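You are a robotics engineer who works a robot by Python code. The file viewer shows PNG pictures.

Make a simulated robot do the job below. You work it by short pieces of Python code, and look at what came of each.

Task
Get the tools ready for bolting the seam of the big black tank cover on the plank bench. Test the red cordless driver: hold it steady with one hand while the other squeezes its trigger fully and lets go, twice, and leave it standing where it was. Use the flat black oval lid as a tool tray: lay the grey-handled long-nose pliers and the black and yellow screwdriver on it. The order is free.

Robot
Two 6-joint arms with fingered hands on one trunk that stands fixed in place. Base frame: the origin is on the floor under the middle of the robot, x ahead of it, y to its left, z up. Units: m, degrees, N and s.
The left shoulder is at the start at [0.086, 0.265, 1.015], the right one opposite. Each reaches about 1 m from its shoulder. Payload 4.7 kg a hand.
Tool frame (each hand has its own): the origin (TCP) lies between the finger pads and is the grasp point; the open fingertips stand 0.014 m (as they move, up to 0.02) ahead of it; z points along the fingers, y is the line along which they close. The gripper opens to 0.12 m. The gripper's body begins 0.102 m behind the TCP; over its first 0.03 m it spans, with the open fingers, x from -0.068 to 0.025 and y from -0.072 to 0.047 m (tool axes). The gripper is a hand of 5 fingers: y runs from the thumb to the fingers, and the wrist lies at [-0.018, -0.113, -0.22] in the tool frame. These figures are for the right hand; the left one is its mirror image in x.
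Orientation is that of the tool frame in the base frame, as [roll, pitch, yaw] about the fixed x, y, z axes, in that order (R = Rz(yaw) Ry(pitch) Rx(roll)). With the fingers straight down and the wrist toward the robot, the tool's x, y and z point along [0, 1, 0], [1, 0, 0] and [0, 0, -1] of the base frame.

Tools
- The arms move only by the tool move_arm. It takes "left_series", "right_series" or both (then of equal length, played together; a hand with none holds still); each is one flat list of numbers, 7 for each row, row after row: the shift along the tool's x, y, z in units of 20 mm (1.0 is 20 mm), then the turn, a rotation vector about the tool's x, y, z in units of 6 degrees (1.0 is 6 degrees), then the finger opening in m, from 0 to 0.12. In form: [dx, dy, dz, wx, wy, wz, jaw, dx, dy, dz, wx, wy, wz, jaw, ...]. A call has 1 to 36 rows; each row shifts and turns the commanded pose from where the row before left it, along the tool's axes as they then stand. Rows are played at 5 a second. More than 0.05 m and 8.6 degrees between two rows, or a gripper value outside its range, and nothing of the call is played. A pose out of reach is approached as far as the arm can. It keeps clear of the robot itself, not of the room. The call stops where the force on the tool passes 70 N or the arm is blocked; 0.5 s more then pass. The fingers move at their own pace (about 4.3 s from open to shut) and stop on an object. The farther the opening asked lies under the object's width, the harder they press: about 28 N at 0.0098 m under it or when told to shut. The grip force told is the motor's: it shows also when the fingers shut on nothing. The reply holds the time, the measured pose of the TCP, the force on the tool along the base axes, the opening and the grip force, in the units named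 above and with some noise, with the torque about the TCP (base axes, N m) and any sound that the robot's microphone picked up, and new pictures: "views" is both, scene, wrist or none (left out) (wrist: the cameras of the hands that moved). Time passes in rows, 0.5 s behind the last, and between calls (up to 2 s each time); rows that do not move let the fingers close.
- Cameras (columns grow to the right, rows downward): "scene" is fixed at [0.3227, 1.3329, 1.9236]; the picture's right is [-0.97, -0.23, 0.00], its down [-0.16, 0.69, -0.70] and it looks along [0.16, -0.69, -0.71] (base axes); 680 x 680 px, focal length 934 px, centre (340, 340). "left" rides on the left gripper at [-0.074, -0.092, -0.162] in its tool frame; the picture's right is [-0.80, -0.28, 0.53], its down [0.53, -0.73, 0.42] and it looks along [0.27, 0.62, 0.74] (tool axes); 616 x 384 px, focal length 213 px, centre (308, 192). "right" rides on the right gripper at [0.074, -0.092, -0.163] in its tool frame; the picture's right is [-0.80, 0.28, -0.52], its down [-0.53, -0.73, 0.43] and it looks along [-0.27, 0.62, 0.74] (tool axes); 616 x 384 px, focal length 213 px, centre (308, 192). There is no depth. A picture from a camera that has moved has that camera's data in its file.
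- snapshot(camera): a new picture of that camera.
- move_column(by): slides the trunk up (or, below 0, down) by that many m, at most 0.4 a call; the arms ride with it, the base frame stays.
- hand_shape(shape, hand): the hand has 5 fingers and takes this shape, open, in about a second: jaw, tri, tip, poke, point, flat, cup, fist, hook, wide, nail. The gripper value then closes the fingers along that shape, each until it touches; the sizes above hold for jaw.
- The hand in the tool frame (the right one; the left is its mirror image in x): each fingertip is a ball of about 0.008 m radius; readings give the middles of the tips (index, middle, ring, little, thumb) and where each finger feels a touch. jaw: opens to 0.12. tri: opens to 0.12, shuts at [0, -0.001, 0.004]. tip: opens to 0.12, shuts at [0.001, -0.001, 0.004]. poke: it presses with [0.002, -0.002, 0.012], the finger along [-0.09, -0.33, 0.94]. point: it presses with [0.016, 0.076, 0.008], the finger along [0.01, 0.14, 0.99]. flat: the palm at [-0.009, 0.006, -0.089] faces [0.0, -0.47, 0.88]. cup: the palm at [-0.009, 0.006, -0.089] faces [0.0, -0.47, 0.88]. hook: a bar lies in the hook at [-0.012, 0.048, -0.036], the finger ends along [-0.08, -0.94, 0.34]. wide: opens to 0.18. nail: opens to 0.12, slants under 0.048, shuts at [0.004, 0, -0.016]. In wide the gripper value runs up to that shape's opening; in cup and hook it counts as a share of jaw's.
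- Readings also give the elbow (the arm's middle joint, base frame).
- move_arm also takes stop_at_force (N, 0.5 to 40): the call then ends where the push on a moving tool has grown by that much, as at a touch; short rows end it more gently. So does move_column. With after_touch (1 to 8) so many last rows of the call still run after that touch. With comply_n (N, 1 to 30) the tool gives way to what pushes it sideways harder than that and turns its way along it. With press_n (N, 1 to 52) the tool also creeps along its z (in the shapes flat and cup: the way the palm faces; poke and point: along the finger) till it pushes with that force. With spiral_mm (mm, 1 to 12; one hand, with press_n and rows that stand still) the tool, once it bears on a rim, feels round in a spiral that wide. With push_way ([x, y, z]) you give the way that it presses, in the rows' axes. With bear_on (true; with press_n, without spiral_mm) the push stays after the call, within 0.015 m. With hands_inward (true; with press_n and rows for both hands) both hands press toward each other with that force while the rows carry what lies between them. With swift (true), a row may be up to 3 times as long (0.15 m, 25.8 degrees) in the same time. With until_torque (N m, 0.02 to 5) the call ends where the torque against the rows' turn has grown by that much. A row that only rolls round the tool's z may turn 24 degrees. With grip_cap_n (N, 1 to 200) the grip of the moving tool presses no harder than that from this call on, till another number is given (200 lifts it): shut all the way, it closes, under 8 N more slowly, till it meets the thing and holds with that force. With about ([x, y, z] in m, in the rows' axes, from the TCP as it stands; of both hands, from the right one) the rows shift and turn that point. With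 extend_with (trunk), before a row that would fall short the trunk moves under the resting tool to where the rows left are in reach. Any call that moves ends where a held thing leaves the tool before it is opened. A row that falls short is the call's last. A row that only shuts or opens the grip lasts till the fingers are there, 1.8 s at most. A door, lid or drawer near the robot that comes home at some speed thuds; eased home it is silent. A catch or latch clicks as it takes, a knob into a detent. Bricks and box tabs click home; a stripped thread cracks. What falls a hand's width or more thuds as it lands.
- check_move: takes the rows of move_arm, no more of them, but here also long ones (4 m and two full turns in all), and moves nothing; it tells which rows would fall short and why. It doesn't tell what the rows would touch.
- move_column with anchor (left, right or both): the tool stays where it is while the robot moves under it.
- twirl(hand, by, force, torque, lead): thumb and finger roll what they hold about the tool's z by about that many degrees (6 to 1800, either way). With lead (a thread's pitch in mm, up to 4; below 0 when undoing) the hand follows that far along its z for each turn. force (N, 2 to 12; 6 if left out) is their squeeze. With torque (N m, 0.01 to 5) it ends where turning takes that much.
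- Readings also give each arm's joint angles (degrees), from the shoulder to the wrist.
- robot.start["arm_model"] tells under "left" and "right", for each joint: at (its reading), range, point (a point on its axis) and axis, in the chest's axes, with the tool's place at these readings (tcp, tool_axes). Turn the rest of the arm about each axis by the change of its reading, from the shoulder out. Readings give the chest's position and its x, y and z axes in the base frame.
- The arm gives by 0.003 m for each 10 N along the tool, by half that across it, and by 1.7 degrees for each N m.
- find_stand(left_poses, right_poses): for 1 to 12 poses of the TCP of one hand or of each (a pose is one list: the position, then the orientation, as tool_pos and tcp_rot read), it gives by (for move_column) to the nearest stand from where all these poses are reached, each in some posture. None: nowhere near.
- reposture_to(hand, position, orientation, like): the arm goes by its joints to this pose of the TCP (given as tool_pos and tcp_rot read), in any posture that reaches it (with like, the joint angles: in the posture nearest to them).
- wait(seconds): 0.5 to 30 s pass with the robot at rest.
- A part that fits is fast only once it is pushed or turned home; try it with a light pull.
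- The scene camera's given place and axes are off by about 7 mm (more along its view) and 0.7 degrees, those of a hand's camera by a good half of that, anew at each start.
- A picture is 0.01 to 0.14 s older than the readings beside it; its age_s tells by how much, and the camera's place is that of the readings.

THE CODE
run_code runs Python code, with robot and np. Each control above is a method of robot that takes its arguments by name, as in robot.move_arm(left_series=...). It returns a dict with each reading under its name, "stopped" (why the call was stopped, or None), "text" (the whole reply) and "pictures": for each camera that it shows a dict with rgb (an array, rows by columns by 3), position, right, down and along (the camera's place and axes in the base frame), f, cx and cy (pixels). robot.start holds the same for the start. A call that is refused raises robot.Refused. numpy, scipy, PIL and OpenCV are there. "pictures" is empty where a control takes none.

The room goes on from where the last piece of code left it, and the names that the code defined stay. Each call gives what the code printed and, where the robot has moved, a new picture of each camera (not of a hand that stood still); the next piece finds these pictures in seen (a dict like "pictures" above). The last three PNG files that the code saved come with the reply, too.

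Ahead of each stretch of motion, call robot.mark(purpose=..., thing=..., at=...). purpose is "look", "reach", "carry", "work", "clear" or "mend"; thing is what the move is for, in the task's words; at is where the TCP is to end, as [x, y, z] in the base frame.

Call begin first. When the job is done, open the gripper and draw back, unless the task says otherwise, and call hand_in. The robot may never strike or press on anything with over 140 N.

Request:
begin()

```text
The code runs in /workdir/runs/start0.
t: 0.0
left_tool_pos: [0.3436, 0.4819, 1.2417]
left_tcp_rot: [-179.9, 0.1, 90.1]
left_force: [-0.2, -0.7, -0.7]
left_ft_torque: [0.04, 0.01, 0.01]
left_grip_width: 0.1195
left_grip_force: 0.0
left_shape: jaw
left_fingertips: [[-0.0066, 0.0688, 0.0032], [0.0124, 0.0676, 0.0052], [0.033, 0.0692, 0.0003], [0.0515, 0.0672, -0.0222], [0.0003, -0.0694, 0.0033]]
left_joint angles: [46.1, 130.1, 0.0, 103.2, 127.3, -89.6, 22.9]
left_elbow: [-0.0104, 0.5991, 1.2642]
right_tool_pos: [0.7097, 0.1213, 1.1798]
right_tcp_rot: [-179.9, 0.0, 90.0]
right_force: [0.1, 0.3, 0.6]
right_ft_torque: [-0.02, 0.01, 0.01]
right_grip_width: 0.1194
right_grip_force: 0.0
right_shape: jaw
right_fingertips: [[0.0066, 0.0678, 0.0038], [-0.0129, 0.0677, 0.006], [-0.0325, 0.0688, 0.0003], [-0.0511, 0.0664, -0.0221], [-0.0004, -0.0693, 0.0035]]
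right_joint angles: [110.6, -3.3, 0.0, 47.2, 7.5, -115.6, 33.5]
right_elbow: [0.4551, -0.066, 1.1585]
trunk travel left (down, up): [-0.485, 0.455]
chest position: [0.0035, 0.0042, 1.0084]
chest axes: [[1.0, -0.0002, -0.0032], [0.0002, 1.0, -0.0028], [0.0032, 0.0028, 1.0]]
at 0 s; pictures: scene, right, left
```

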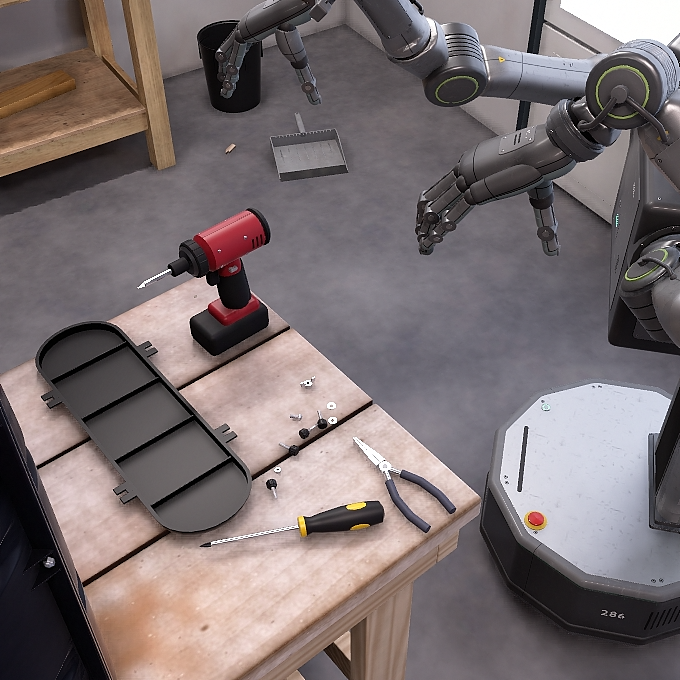

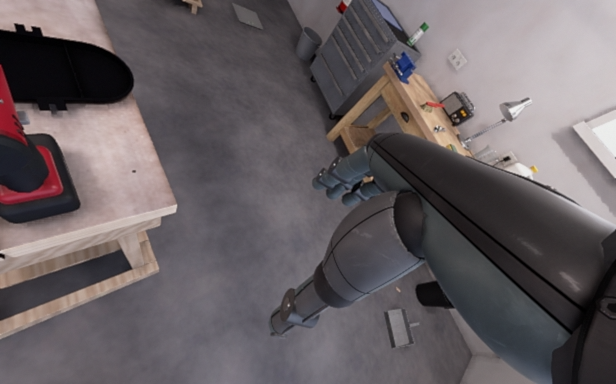

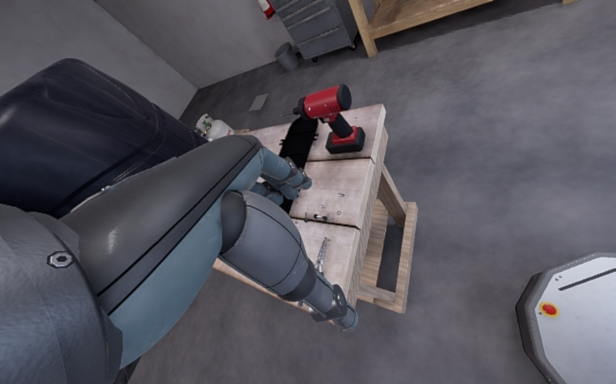

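```python
import numpy as np, json
from PIL import Image
S=robot.start
print(S.keys())
print(S['arm_model'])
P=S['pictures']
for k,p in P.items():
    print(k,{a:(b if a!='rgb' else b.shape) for a,b in p.items()})
def save(p,name,box=None,s=2):
    im=Image.fromarray(np.asarray(p['rgb']).astype(np.uint8))
    if box: im=im.crop(box)
    im=im.resize((int(im.width*s),int(im.height*s)),Image.LANCZOS)
    im.save(name)
save(P['scene'],'a.png',(0,180,340,480),4)
save(P['scene'],'b.png',(170,350,510,600),4)
save(P['left'],'c.png',(200,50,450,330),5)
```

```text
dict_keys(['stopped', 'text', 't', 'left_tool_pos', 'left_tcp_rot', 'left_force', 'left_ft_torque', 'left_grip_width', 'left_grip_force', 'left_shape', 'left_fingertips', 'left_joint angles', 'left_elbow', 'right_tool_pos', 'right_tcp_rot', 'right_force', 'right_ft_torque', 'right_grip_width', 'right_grip_force', 'right_shape', 'right_fingertips', 'right_joint angles', 'right_elbow', 'trunk travel left (down, up)', 'chest position', 'chest axes', 'pictures', 'arm_model'])
{'left': {'at': [46.14, 130.14, 0.0, 103.23, 127.29, -89.57, 22.92], 'range': [[-66.0, 170.0], [-23.0, 147.0], [0.0, 0.0], [2.0, 144.0], [-164.0, 164.0], [-115.0, 115.0], [-172.0, 172.0]], 'point': [[0.0668, 0.1885, 0.0011], [0.0829, 0.262, 0.0079], [0.0467, 0.3643, 0.076], [-0.0155, 0.5959, 0.2572], [0.0576, 0.5786, 0.3365], [0.221, 0.4917, 0.4585], [0.2544, 0.4919, 0.4148]], 'axis': [[0.0009, -0.9545, -0.2982], [0.6908, -0.215, 0.6904], [0.0, 0.0, 0.0], [0.6655, 0.5625, -0.4907], [-0.7372, 0.392, -0.5504], [-0.3099, -0.92, -0.2401], [-0.606, -0.0034, 0.7954]], 'slides': [False, False, False, False, False, False, False], 'tcp': [0.3356, 0.4748, 0.2387], 'tool_axes': [[0.0002, 1.0, 0.0045], [1.0, -0.0002, 0.0053], [0.0053, 0.0045, -1.0]]}, 'right': {'at':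 [110.56, -3.26, 0.0, 47.19, 7.51, -115.64, 33.48], 'range': [[-66.0, 170.0], [-23.0, 147.0], [0.0, 0.0], [2.0, 144.0], [-164.0, 164.0], [-115.0, 115.0], [-172.0, 172.0]], 'point': [[0.0668, -0.1941, 0.0], [0.0876, -0.2608, 0.0287], [0.1999, -0.2056, 0.0563], [0.4505, -0.0681, 0.1495], [0.5141, -0.0124, 0.2186], [0.5887, 0.097, 0.3964], [0.622, 0.0972, 0.3526]], 'axis': [[-0.0009, -0.9562, 0.2929], [0.3539, -0.2742, -0.8942], [0.0, 0.0, 0.0], [0.3259, -0.86, 0.3928], [0.3361, 0.4937, 0.8021], [0.4386, -0.8357, 0.3306], [0.6059, 0.0033, -0.7955]], 'slides': [False, False, False, False, False, False, False], 'tcp': [0.7032, 0.1158, 0.1768], 'tool_axes': [[0.0003, 1.0, 0.0044], [1.0, -0.0003, 0.0052], [0.0052, 0.0044, -1.0]]}}
scene {'position': array([0.3227, 1.3329, 1.9236]), 'right': array([-0.9739, -0.227 ,  0.    ]), 'down': array([-0.1612,  0.6915, -0.7042]), 'along': array([ 0.1599, -0.6858, -0.71  ]), 'f': 934.1, 'cx': 340.0, 'cy': 340.0, 'age_s': 0.039, 'rgb': (680, 680, 3)}
right {'position': array([0.6199, 0.1956, 1.3424]), 'right': array([ 0.2807, -0.8029,  0.5259]), 'down': array([-0.733 , -0.533 , -0.4226]), 'along': array([ 0.6196, -0.2669, -0.7382]), 'f': 212.7, 'cx': 308.0, 'cy': 192.0, 'age_s': 0.036, 'rgb': (384, 616, 3)}
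left {'position': array([0.2519, 0.408 , 1.4043]), 'right': array([-0.2791, -0.8047, -0.524 ]), 'down': array([-0.7333,  0.5309, -0.4246]), 'along': array([ 0.6199,  0.2657, -0.7383]), 'f': 212.7, 'cx': 308.0, 'cy': 192.0, 'age_s': 0.05, 'rgb': (384, 616, 3)}
at 0 s; pictures: a.png, b.png, c.png
```

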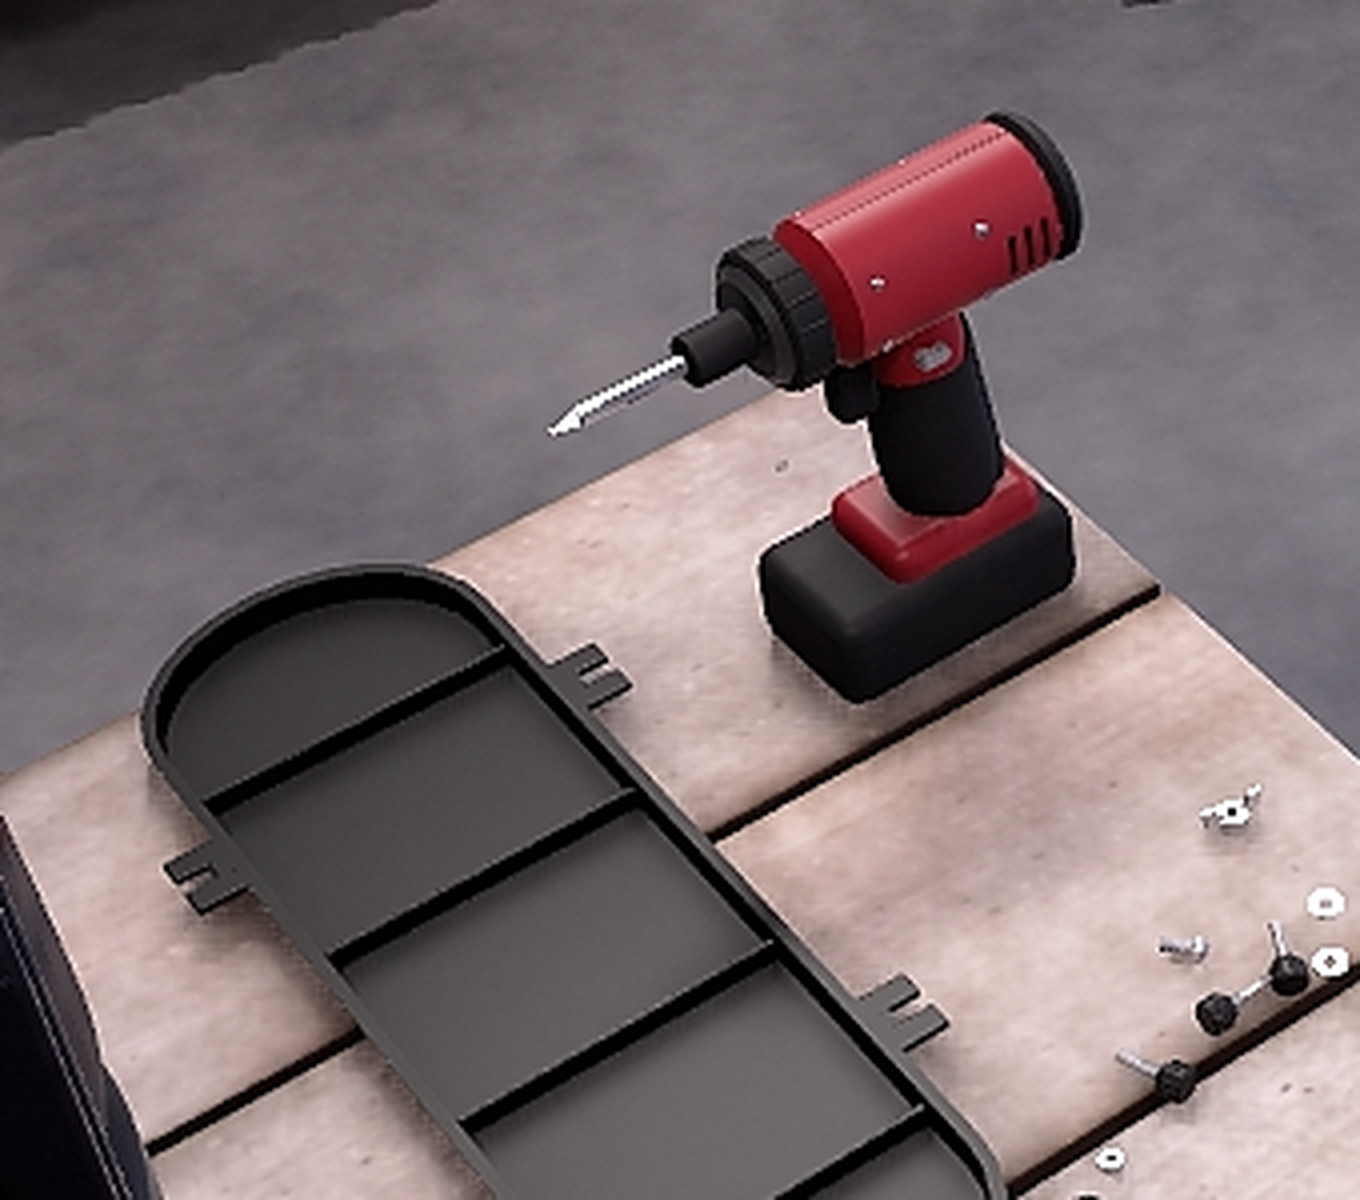

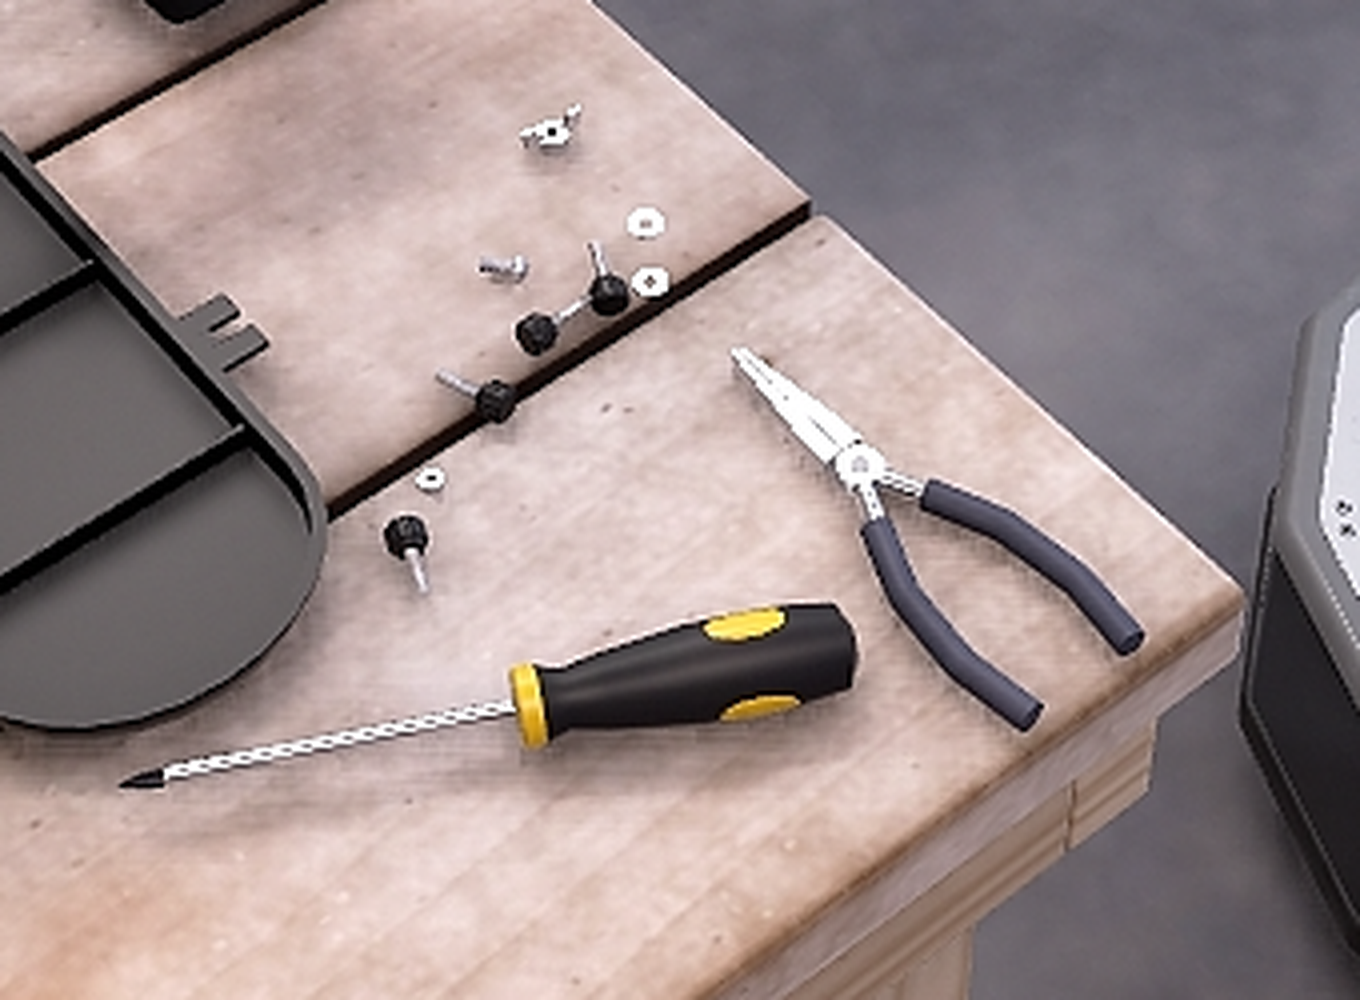

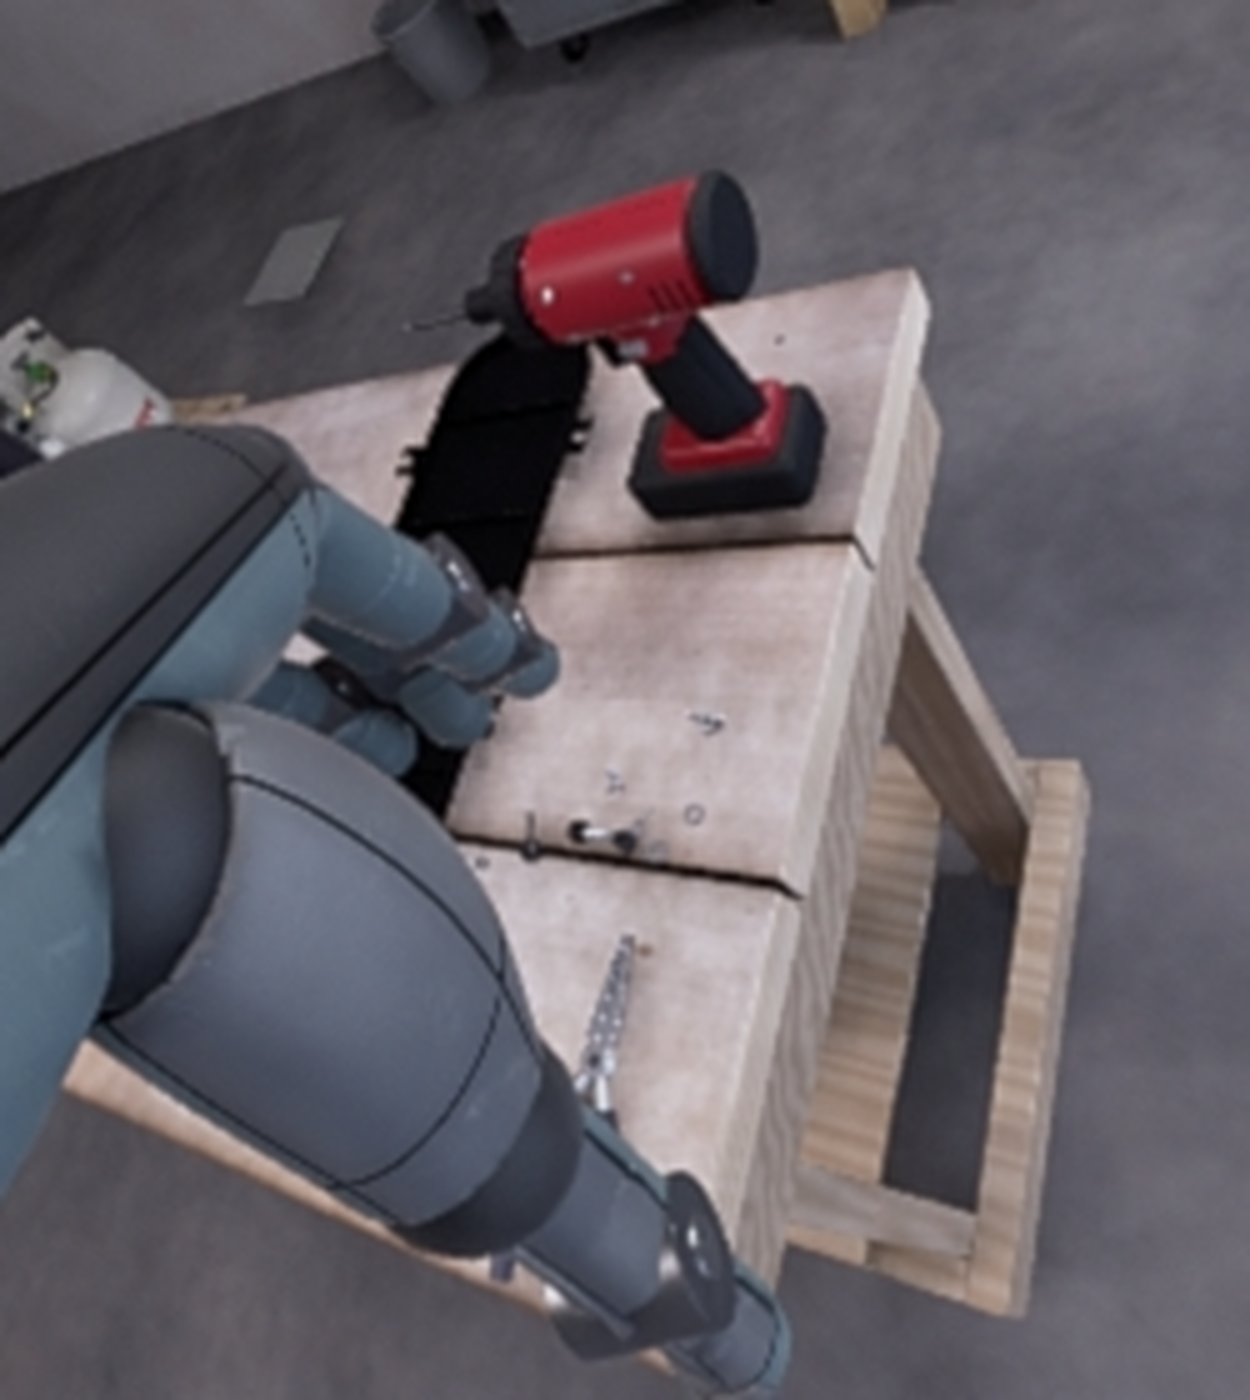

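```python
def ray(p,u,v):
    d=p['along']+p['right']*(u-p['cx'])/p['f']+p['down']*(v-p['cy'])/p['f']
    return np.array(p['position']),d/np.linalg.norm(d)
def tri(*obs):
    A=np.zeros((3,3));b=np.zeros(3);rs=[]
    for p,u,v in obs:
        o,d=ray(p,u,v);M=np.eye(3)-np.outer(d,d);A+=M;b+=M@o;rs.append((o,M))
    x=np.linalg.solve(A,b)
    return x.round(4),[round(float(np.linalg.norm(M@(x-o))),4) for o,M in rs]
def onz(p,u,v,z):
    o,d=ray(p,u,v);return (o+d*(z-o[2])/d[2]).round(4)
def proj(p,x):
    r=np.array(x)-p['position'];z=r@p['along']
    return np.array([p['cx']+p['f']*(r@p['right'])/z,p['cy']+p['f']*(r@p['down'])/z])
sc,l0,r0=P['scene'],P['left'],P['right']
print(tri((sc,373.75,402),(l0,357,227)))
print(tri((sc,290.75,327.5),(l0,370.6,158)))
print(tri((r0,177,205),(l0,382,103.6)))
print('spot',tri((sc,195.5,296.5),(l0,355.8,117.8),(r0,134,171.5)))
print('plier tip',tri((sc,354,437.5),(l0,325.8,237.5)))
print('bit tip',tri((sc,137.5,288.3),(l0,281,115.6)))
print('screw1',tri((sc,219.5,250.8),(l0,309.4,109)))
print('screw2',tri((sc,245.5,237.5),(l0,325.4,105.2)))
save(r0,'a.png',(0,0,220,300),5)
save(sc,'b.png',(130,195,290,365),8)
save(l0,'c.png',(275,75,385,165),12)
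```

```text
(array([0.47  , 0.4915, 0.9406]), [0.0009, 0.0009])
(array([0.621 , 0.3761, 0.9412]), [0.0011, 0.0011])
(array([0.7651, 0.2647, 0.9449]), [0.0026, 0.0026])
spot (array([0.7806, 0.3468, 0.9466]), [0.0013, 0.0043, 0.0035])
plier tip (array([0.4807, 0.5691, 0.9529]), [0.0013, 0.0013])
bit tip (array([0.7856, 0.5102, 1.104 ]), [0.0013, 0.0013])
screw1 (array([0.6969, 0.4336, 1.1222]), [0.0013, 0.0013])
screw2 (array([0.6711, 0.3994, 1.122 ]), [0.0018, 0.0018])
at 0 s; pictures: a.png, b.png, c.png
```

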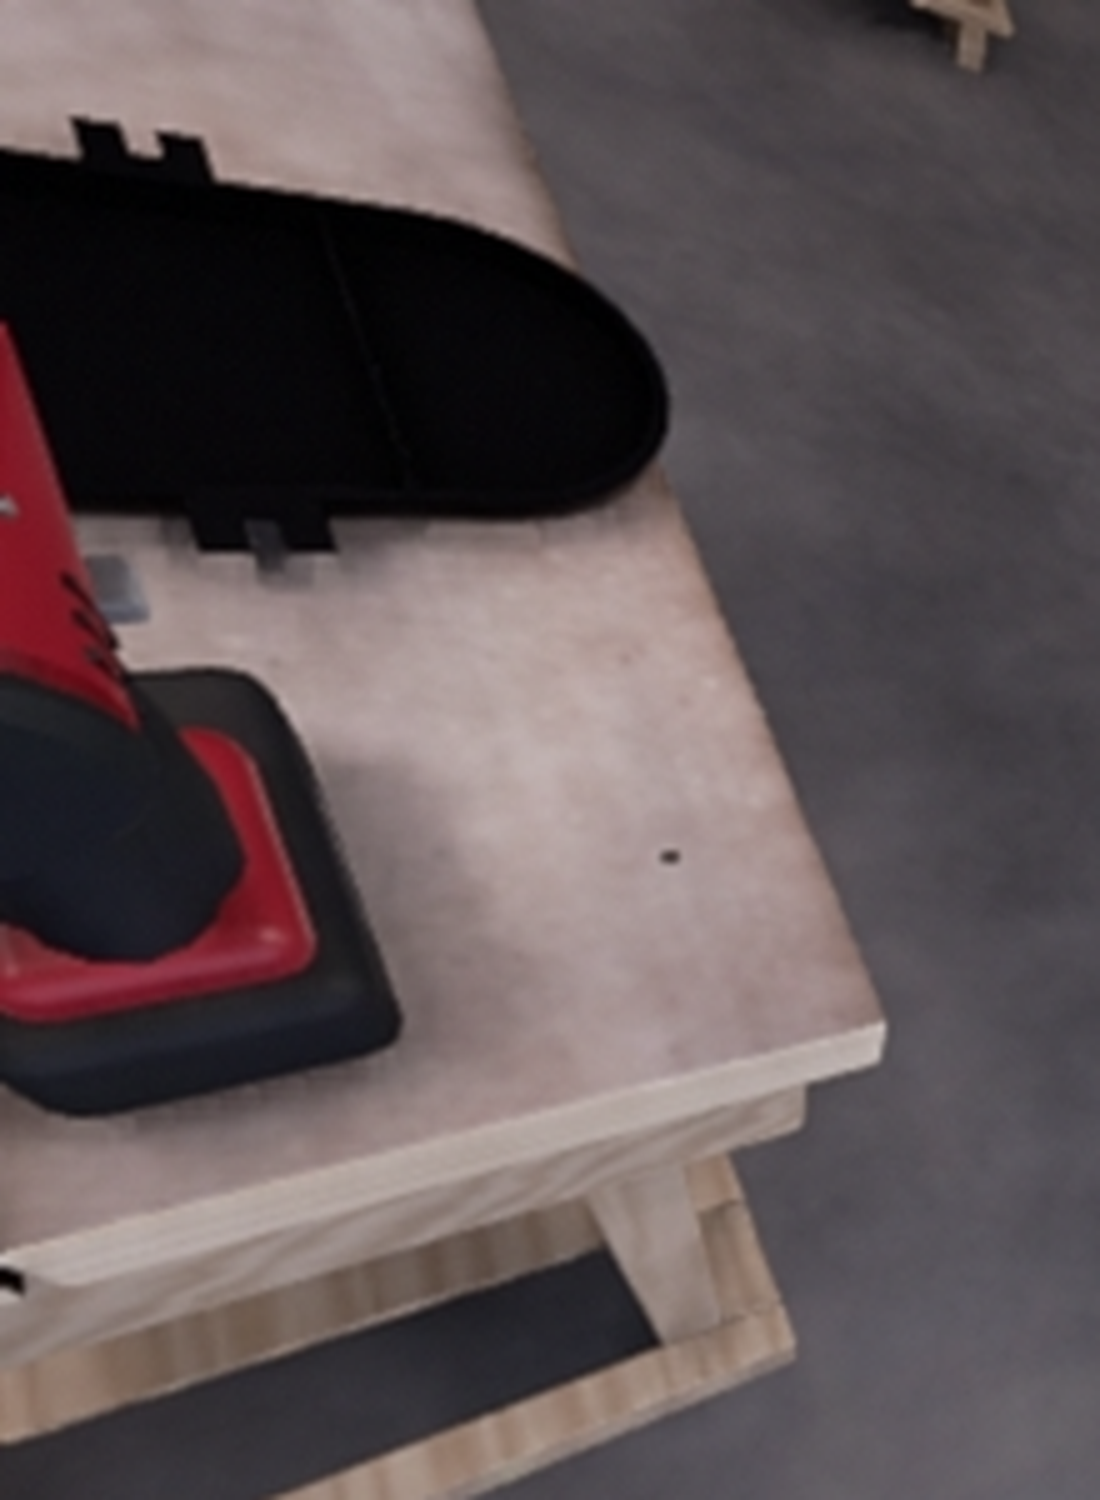

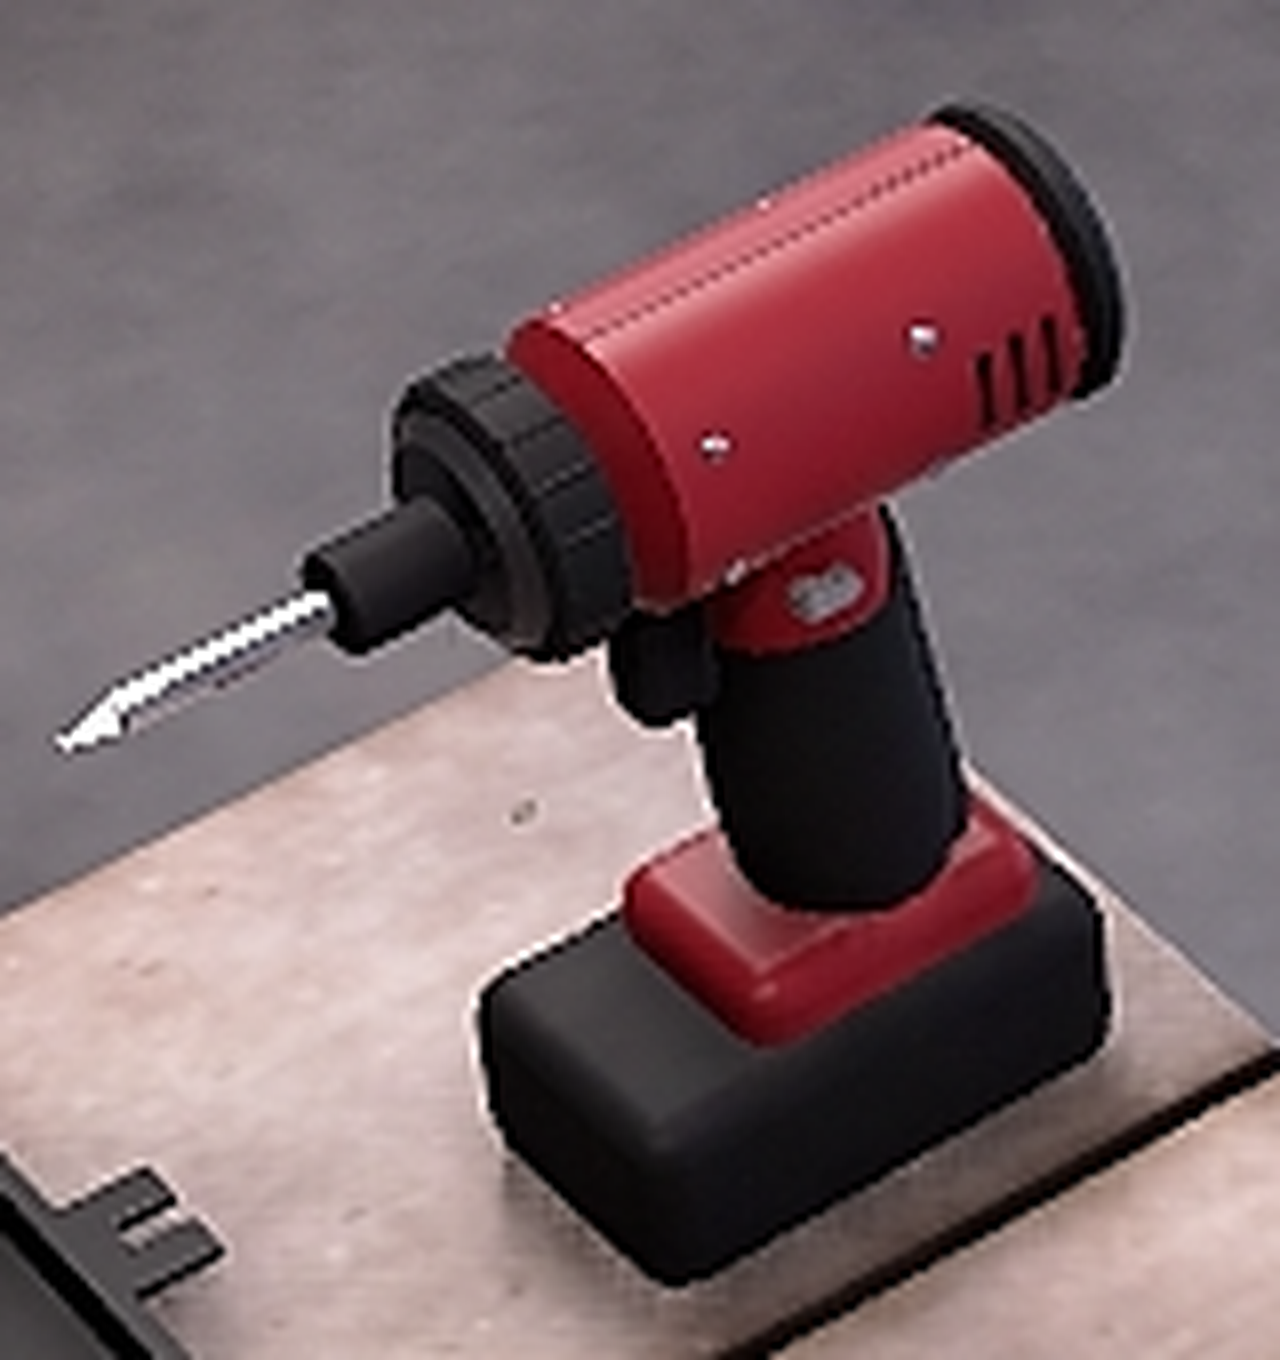

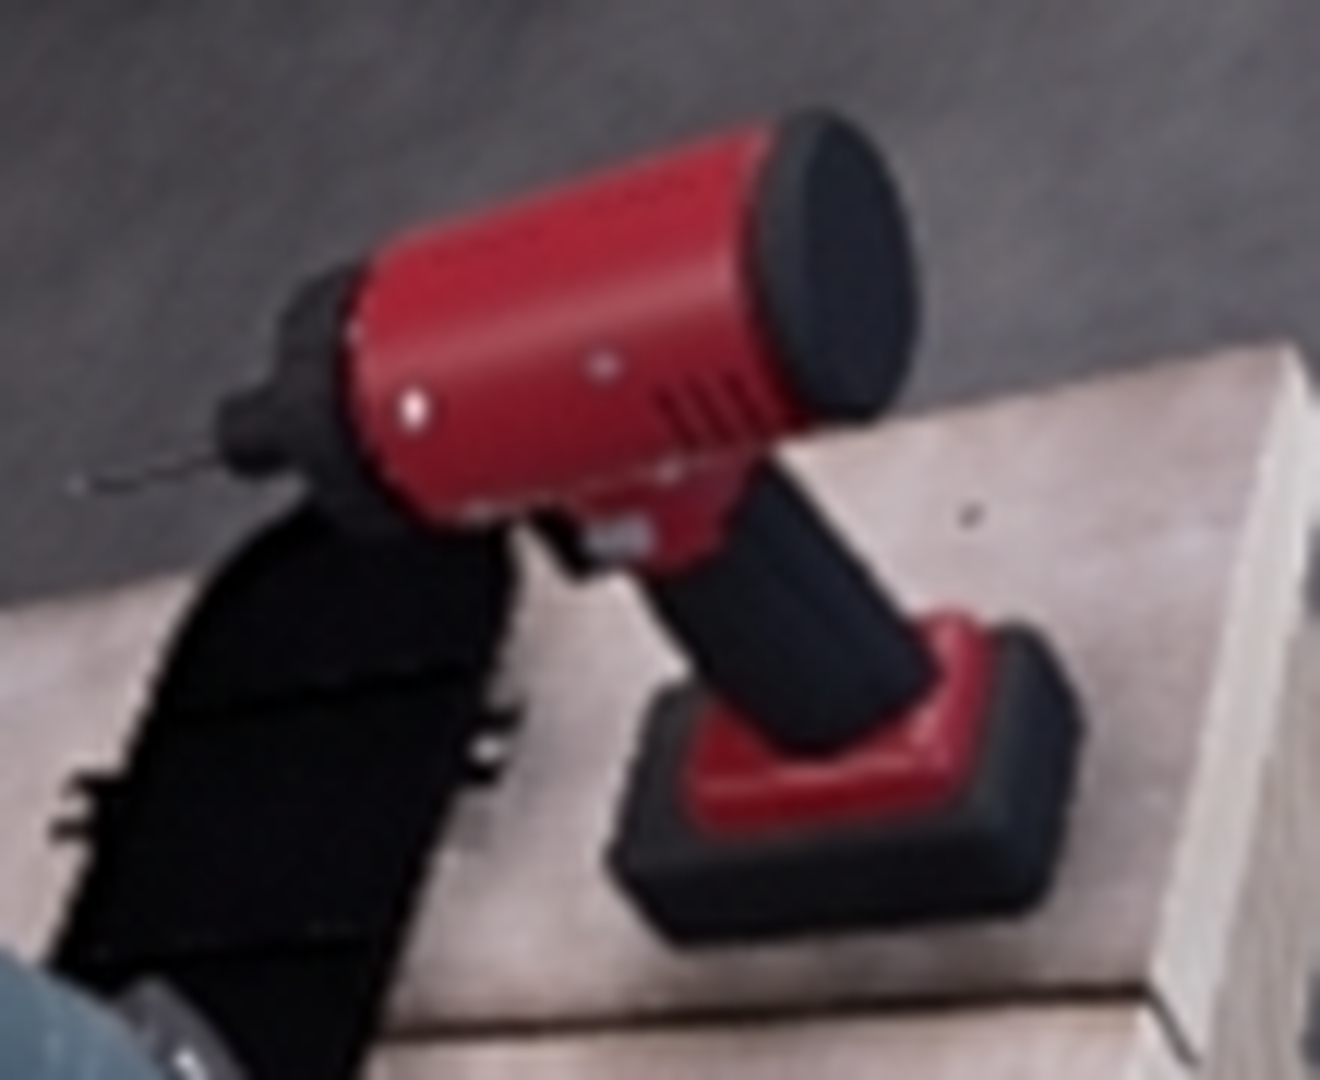

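```python
import cv2
from scipy.spatial.transform import Rotation as Rot, Slerp
from scipy.optimize import least_squares
def topview(p,z,x0,x1,y0,y1,res=0.0006,name='a.png',grid=0.05,gam=1.0):
    # picture up = +x, left = +y
    xs=np.arange(x1,x0,-res);ys=np.arange(y1,y0,-res)
    X,Y=np.meshgrid(xs,ys,indexing='ij')
    r=np.stack([X,Y,np.full_like(X,z)],-1)-p['position']
    zz=r@p['along'];u=p['cx']+p['f']*(r@p['right'])/zz-0.5;v=p['cy']+p['f']*(r@p['down'])/zz-0.5
    u[zz<=0]=-100
    src=(255*(np.asarray(p['rgb'])/255.)**gam).astype(np.uint8)
    im=cv2.remap(src,u.astype(np.float32),v.astype(np.float32),cv2.INTER_CUBIC)
    ov=im.copy()
    for gx in np.arange(np.ceil(x0/grid)*grid,x1,grid):
        i=int(round((x1-gx)/res));cv2.line(ov,(0,i),(im.shape[1],i),(0,255,255),1);cv2.putText(ov,'x%.2f'%gx,(2,i-2),0,0.5,(0,255,0),2)
    for gy in np.arange(np.ceil(y0/grid)*grid,y1,grid):
        j=int(round((y1-gy)/res));cv2.line(ov,(j,0),(j,im.shape[0]),(0,255,255),1);cv2.putText(ov,'y%.2f'%gy,(j+2,14),0,0.5,(0,255,0),2)
    Image.fromarray(cv2.addWeighted(im,0.55,ov,0.45,0)).save(name)
topview(sc,0.95,0.25,1.05,0.2,1.05,0.0007)
save(l0,'b.png',None,2.2)
print(robot.start['text'])
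```

```text
t: 0.0
left_tool_pos: [0.3436, 0.4819, 1.2417]
left_tcp_rot: [-179.9, 0.1, 90.1]
left_force: [-0.2, -0.7, -0.7]
left_ft_torque: [0.04, 0.01, 0.01]
left_grip_width: 0.1195
left_grip_force: 0.0
left_shape: jaw
left_fingertips: [[-0.0066, 0.0688, 0.0032], [0.0124, 0.0676, 0.0052], [0.033, 0.0692, 0.0003], [0.0515, 0.0672, -0.0222], [0.0003, -0.0694, 0.0033]]
left_joint angles: [46.1, 130.1, 0.0, 103.2, 127.3, -89.6, 22.9]
left_elbow: [-0.0104, 0.5991, 1.2642]
right_tool_pos: [0.7097, 0.1213, 1.1798]
right_tcp_rot: [-179.9, 0.0, 90.0]
right_force: [0.1, 0.3, 0.6]
right_ft_torque: [-0.02, 0.01, 0.01]
right_grip_width: 0.1194
right_grip_force: 0.0
right_shape: jaw
right_fingertips: [[0.0066, 0.0678, 0.0038], [-0.0129, 0.0677, 0.006], [-0.0325, 0.0688, 0.0003], [-0.0511, 0.0664, -0.0221], [-0.0004, -0.0693, 0.0035]]
right_joint angles: [110.6, -3.3, 0.0, 47.2, 7.5, -115.6, 33.5]
right_elbow: [0.4551, -0.066, 1.1585]
trunk travel left (down, up): [-0.485, 0.455]
chest position: [0.0035, 0.0042, 1.0084]
chest axes: [[1.0, -0.0002, -0.0032], [0.0002, 1.0, -0.0028], [0.0032, 0.0028, 1.0]]
at 0 s; pictures: a.png, b.png
```

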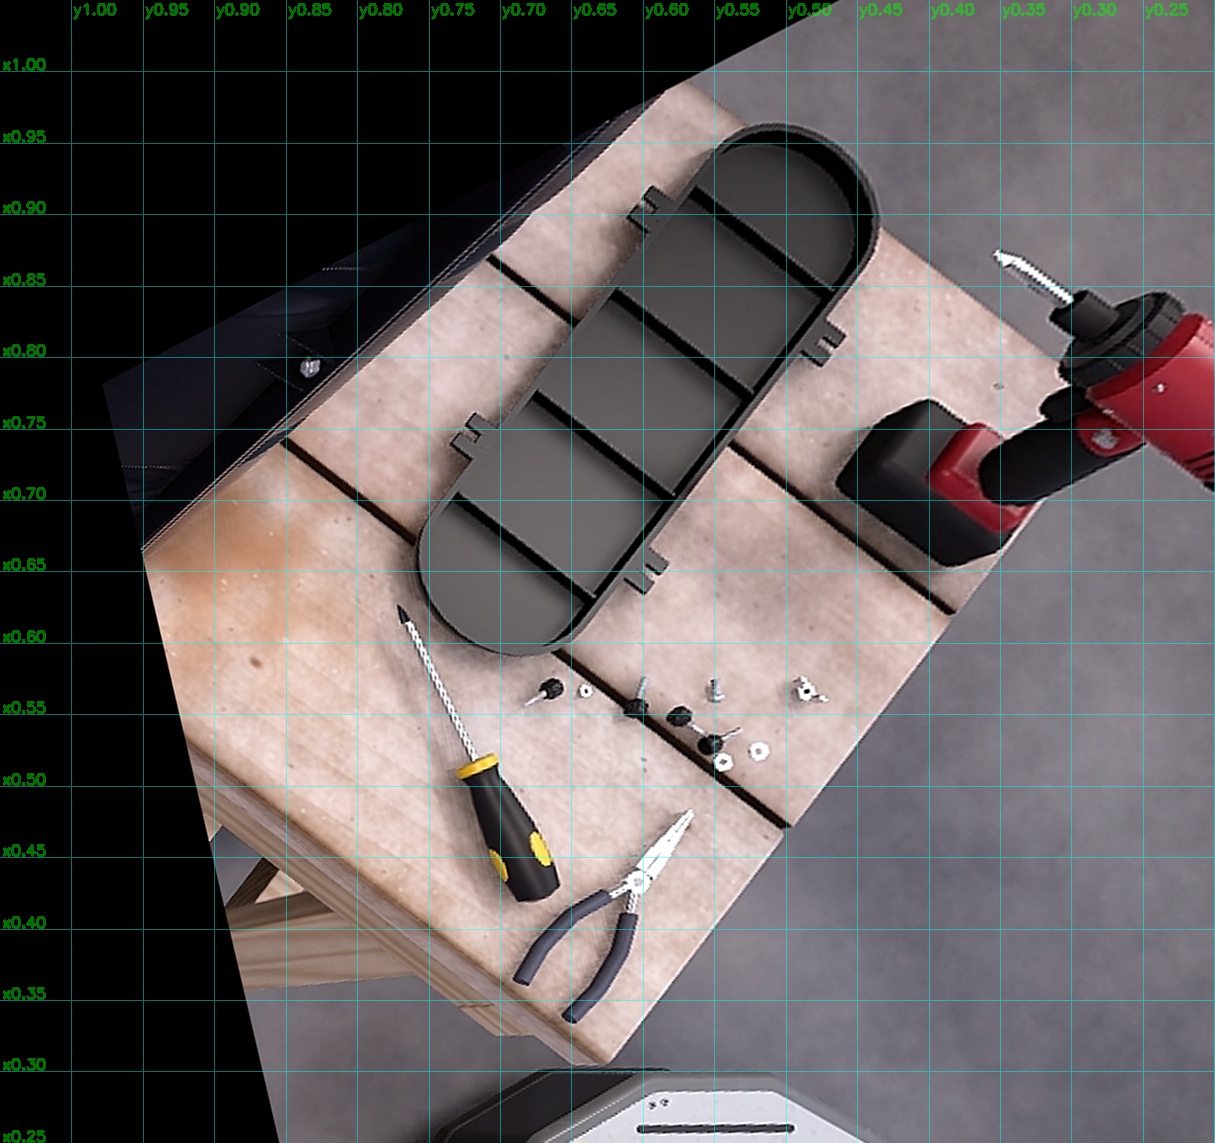

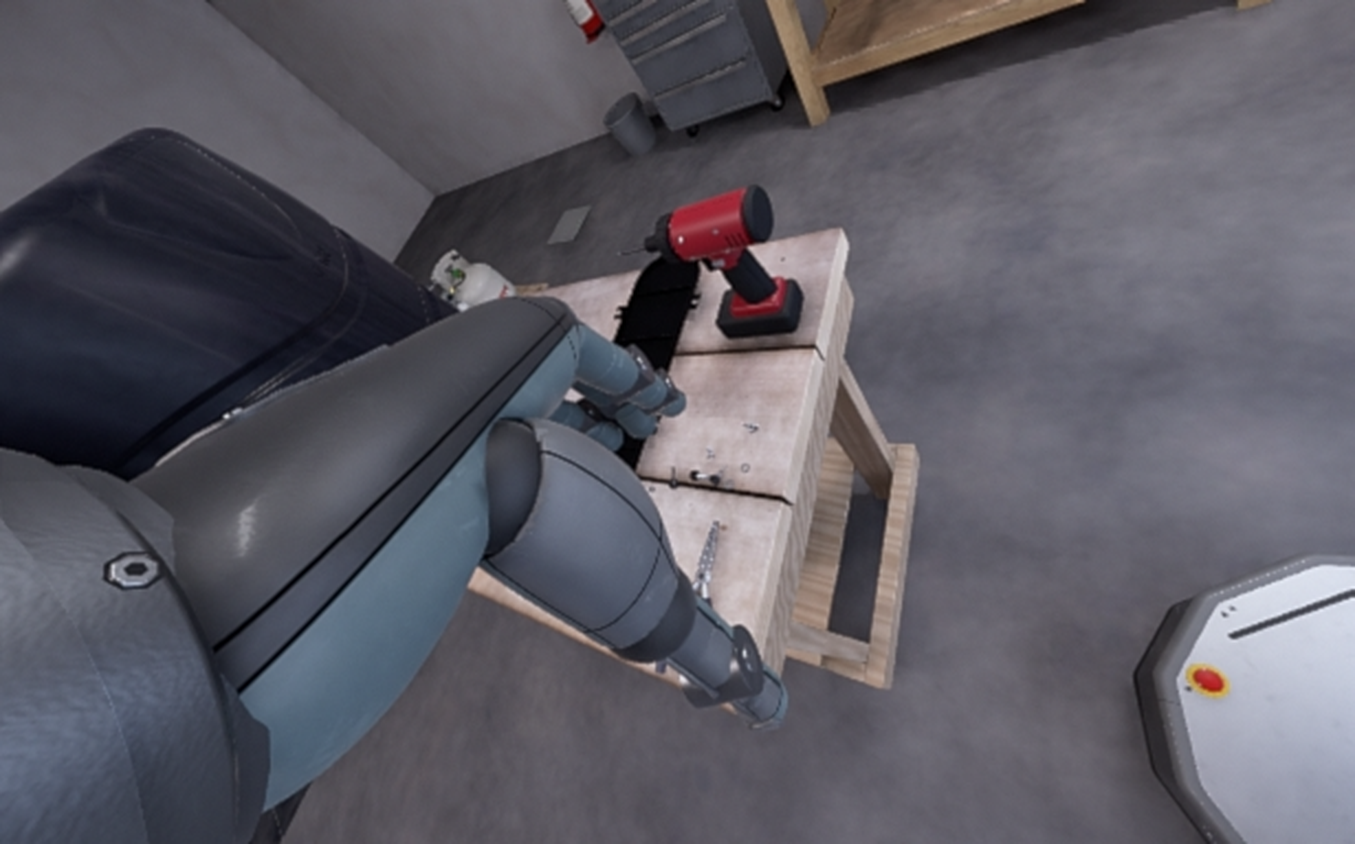

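```python
AM=S['arm_model']
CH0=np.array(S['chest position']);CA=np.array(S['chest axes']).T
def fk(h,q,ch=None,pts=False):
    m=AM[h];ch=CH0 if ch is None else np.array(ch)
    R=np.eye(3);t=np.zeros(3);ps=[]
    for i in range(7):
        p=np.array(m['point'][i]);ps.append(ch+CA@(R@p+t))
        ax=np.array(m['axis'][i])
        if not ax.any(): continue
        Ri=Rot.from_rotvec(ax/np.linalg.norm(ax)*np.radians(q[i]-m['at'][i])).as_matrix()
        t=R@(p-Ri@p)+t;R=R@Ri
    pos=ch+CA@(R@np.array(m['tcp'])+t);Rt=CA@R@np.array(m['tool_axes']).T
    return (pos,Rt,np.array(ps)) if pts else (pos,Rt)
IDX=[0,1,3,4,5,6]
def ik(h,pos,R,q0,ch=None):
    rg=np.array(AM[h]['range'])[IDX]
    def f(x):
        q=np.zeros(7);q[IDX]=x;p,Rt=fk(h,q,ch)
        return np.r_[p-pos,0.2*Rot.from_matrix(Rt@R.T).as_rotvec()]
    s=least_squares(f,np.clip(np.array(q0,float)[IDX],rg[:,0]+.01,rg[:,1]-.01),bounds=(rg[:,0],rg[:,1]),max_nfev=60,x_scale=50)
    q=np.zeros(7);q[IDX]=s.x
    return q,np.linalg.norm(s.fun)
def ikall(h,pos,R,dz=0,n=14):
    rg=np.array(AM[h]['range']);out=[];rs=np.random.RandomState(0)
    for k in range(n):
        q0=AM[h]['at'] if k==0 else rs.uniform(rg[:,0],rg[:,1])
        q,e=ik(h,np.array(pos),R,q0,CH0+[0,0,dz])
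        if e<1e-3 and not any(np.abs(q-o).max()<3 for o in out): out.append(q)
    return out
def rpy(r): return Rot.from_euler('xyz',r,degrees=True).as_matrix()
def torpy(R): return Rot.from_matrix(R).as_euler('xyz',degrees=True)
def down(yang): return rpy([180,0,90+yang])
np.set_printoptions(precision=4,suppress=True,linewidth=160)
print(fk('left',S['left_joint angles'])[0],fk('right',S['right_joint angles'])[0])
for nm,pos,ya in [('pl',[0.39,0.64,0.95],52),('pl put',[0.78,0.6,0.97],52),('sd',[0.47,0.695,0.96],116),('sd2',[0.47,0.695,0.96],-64),('sd put',[0.68,0.68,0.98],52)]:
    for dz in (0,0.15,0.3):
        for q in ikall('left',pos,down(ya),dz,8):
            print(nm,dz,q.round(0),'elbow',fk('left',q,CH0+[0,0,dz],True)[2][3].round(2))
```

```text
[0.3401 0.4798 1.2445] [0.707 0.121 1.183]
pl 0.3 [-24.  84.   0. 126.  34. -73.  94.] elbow [0.02 0.69 1.27]
pl 0.3 [ -24.   84.    0.  126. -146.   73.  -86.] elbow [0.02 0.69 1.27]
pl put 0 [  68.   46.    0.   63.    9. -107.   35.] elbow [0.45 0.5  0.98]
pl put 0.15 [ 53.  43.   0.  69.  10. -99.  42.] elbow [0.41 0.51 1.03]
pl put 0.3 [ 43.  38.   0.  65.   7. -85.  45.] elbow [0.38 0.49 1.1 ]
sd 0 [-28. 144.   0.  93. 110. -77. 122.] elbow [0.21 0.53 1.31]
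sd 0 [-28. 144.   0.  93. -70.  77. -58.] elbow [0.21 0.53 1.31]
sd2 0 [  27.   92.    0.   67.  120. -104.  -68.] elbow [0.16 0.69 1.05]
sd2 0 [ 27.  92.   0.  67. -60. 104. 112.] elbow [0.16 0.69 1.05]
sd2 0.15 [ 10.  86.   0.  73. 120. -89. -76.] elbow [0.13 0.69 1.14]
sd2 0.15 [ 10.  86.   0.  73. -60.  89. 104.] elbow [0.13 0.69 1.14]
sd2 0.15 [ -60.  134.    0.   68. -163.  -70. -124.] elbow [0.23 0.61 1.35]
sd2 0.3 [  7.  73.   0.  69. 108. -86. -83.] elbow [0.14 0.67 1.19]
sd2 0.3 [  7.  73.   0.  69. -72.  86.  97.] elbow [0.14 0.67 1.19]
sd put 0 [  57.   62.    0.   76.   26. -111.   37.] elbow [0.36 0.59 0.97]
sd put 0 [  57.   62.    0.   76. -154.  111. -143.] elbow [0.36 0.59 0.97]
sd put 0.15 [  40.   58.    0.   83.   27. -101.   45.] elbow [0.32 0.6  1.03]
sd put 0.15 [  40.   58.    0.   82. -153.  100. -135.] elbow [0.32 0.6  1.03]
sd put 0.3 [ 30.  51.   0.  79.  21. -87.  48.] elbow [0.28 0.58 1.1 ]
sd put 0.3 [  30.   51.    0.   79. -159.   87. -132.] elbow [0.28 0.58 1.1 ]
at 0 s; pictures: none, as the robot has not moved
```

```python
def sb(u,v): return (130+u/8,195+v/8)
def lc(u,v): return (275+u/12,75+v/12)
for nm,uv in [('tip',(58,745)),('chuck',(328,604))]: print(nm,onz(sc,*sb(*uv),1.104))
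for z in (1.132,1.135,1.138): print('seam',z,onz(sc,*sb(585,340),z),onz(sc,*sb(975,145),z))
print('switch',tri((sc,*sb(828,597)),(l0,*lc(618,540))))
print('foot FL',tri((sc,*sb(765,990)),(l0,*lc(695,795))))
print('bat FL bottom',tri((sc,*sb(675,1285)),(l0,*lc(675,945))))
print('bat',[onz(sc,*sb(*uv),0.944) for uv in [(500,1145),(650,1275),(700,1280),(1095,1055)]])
print('bat l',[onz(l0,*lc(*uv),0.944) for uv in [(690,947),(1020,915)]])
a=np.array([0.60,0.80,0]);b=np.array([-0.8,0.6,0]);T=np.array([0.7856,0.5102,0])
def onmid(p,u,v,l=0):
    o,d=ray(p,u,v);x=o+d*((T+b*l-o)@b)/(d@b);return np.array([(x-T)@a,x[2]]).round(4)
for nm,uv in [('trig front top',(612,640)),('trig front bot',(625,705)),('trig bot',(665,722)),('handle front top',(700,720)),('handle front bot',(725,850)),('handle rear top',(888,510)),('handle rear bot',(968,810)),('seam f',(585,340)),('seam r',(975,145))]:
    print(nm,onmid(sc,*sb(*uv)))
for nm,uv in [('trig front top',(530,522)),('trig front bot',(575,575)),('handle front top',(625,570)),('handle front bot',(700,680)),('handle rear top',(775,455)),('handle rear bot',(935,665)),('cap c',(855,265))]:
    print('L',nm,onmid(l0,*lc(*uv)))
ims=[np.asarray(robot.snapshot(camera='scene')['pictures']['scene']['rgb'],float) for i in range(4)]
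scm=dict(sc);scm['rgb']=255*(np.mean(ims,0)/255)**0.5
save(scm,'a.png',(180,235,270,325),14)
save(scm,'b.png',(20,300,270,550),5)
```

```text
tip [0.7872 0.5084 1.104 ]
chuck [0.7565 0.4652 1.104 ]
seam 1.132 [0.7234 0.4216 1.132 ] [0.6753 0.3558 1.132 ]
seam 1.135 [0.7219 0.425  1.135 ] [0.674  0.3595 1.135 ]
seam 1.138 [0.7204 0.4285 1.138 ] [0.6727 0.3632 1.138 ]
switch (array([0.6869, 0.4157, 1.0758]), [0.0013, 0.0013])
foot FL (array([0.6995, 0.4337, 0.9958]), [0.0014, 0.0014])
bat FL bottom (array([0.7131, 0.4604, 0.9449]), [0.0004, 0.0004])
bat [array([0.7568, 0.4324, 0.944 ]), array([0.7191, 0.4579, 0.944 ]), array([0.7098, 0.457 , 0.944 ]), array([0.6563, 0.3846, 0.944 ])]
bat l [array([0.7099, 0.4577, 0.944 ]), array([0.6577, 0.3888, 0.944 ])]
trig front top [-0.1038  1.0702]
trig front bot [-0.1046  1.0547]
trig bot [-0.112   1.0464]
handle front top [-0.1191  1.0428]
handle front bot [-0.1209  1.0105]
handle rear top [-0.1621  1.0677]
handle rear bot [-0.173   0.9894]
seam f [-0.1063  1.1351]
seam r [-0.1868  1.136 ]
L trig front top [-0.1002  1.0628]
L trig front bot [-0.1018  1.0452]
L handle front top [-0.1138  1.0437]
L handle front bot [-0.1136  1.0058]
L handle rear top [-0.1606  1.0661]
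L handle rear bot [-0.1683  0.998 ]
L cap c [-0.1951  1.1056]
at 0 s; pictures: a.png, b.png
```

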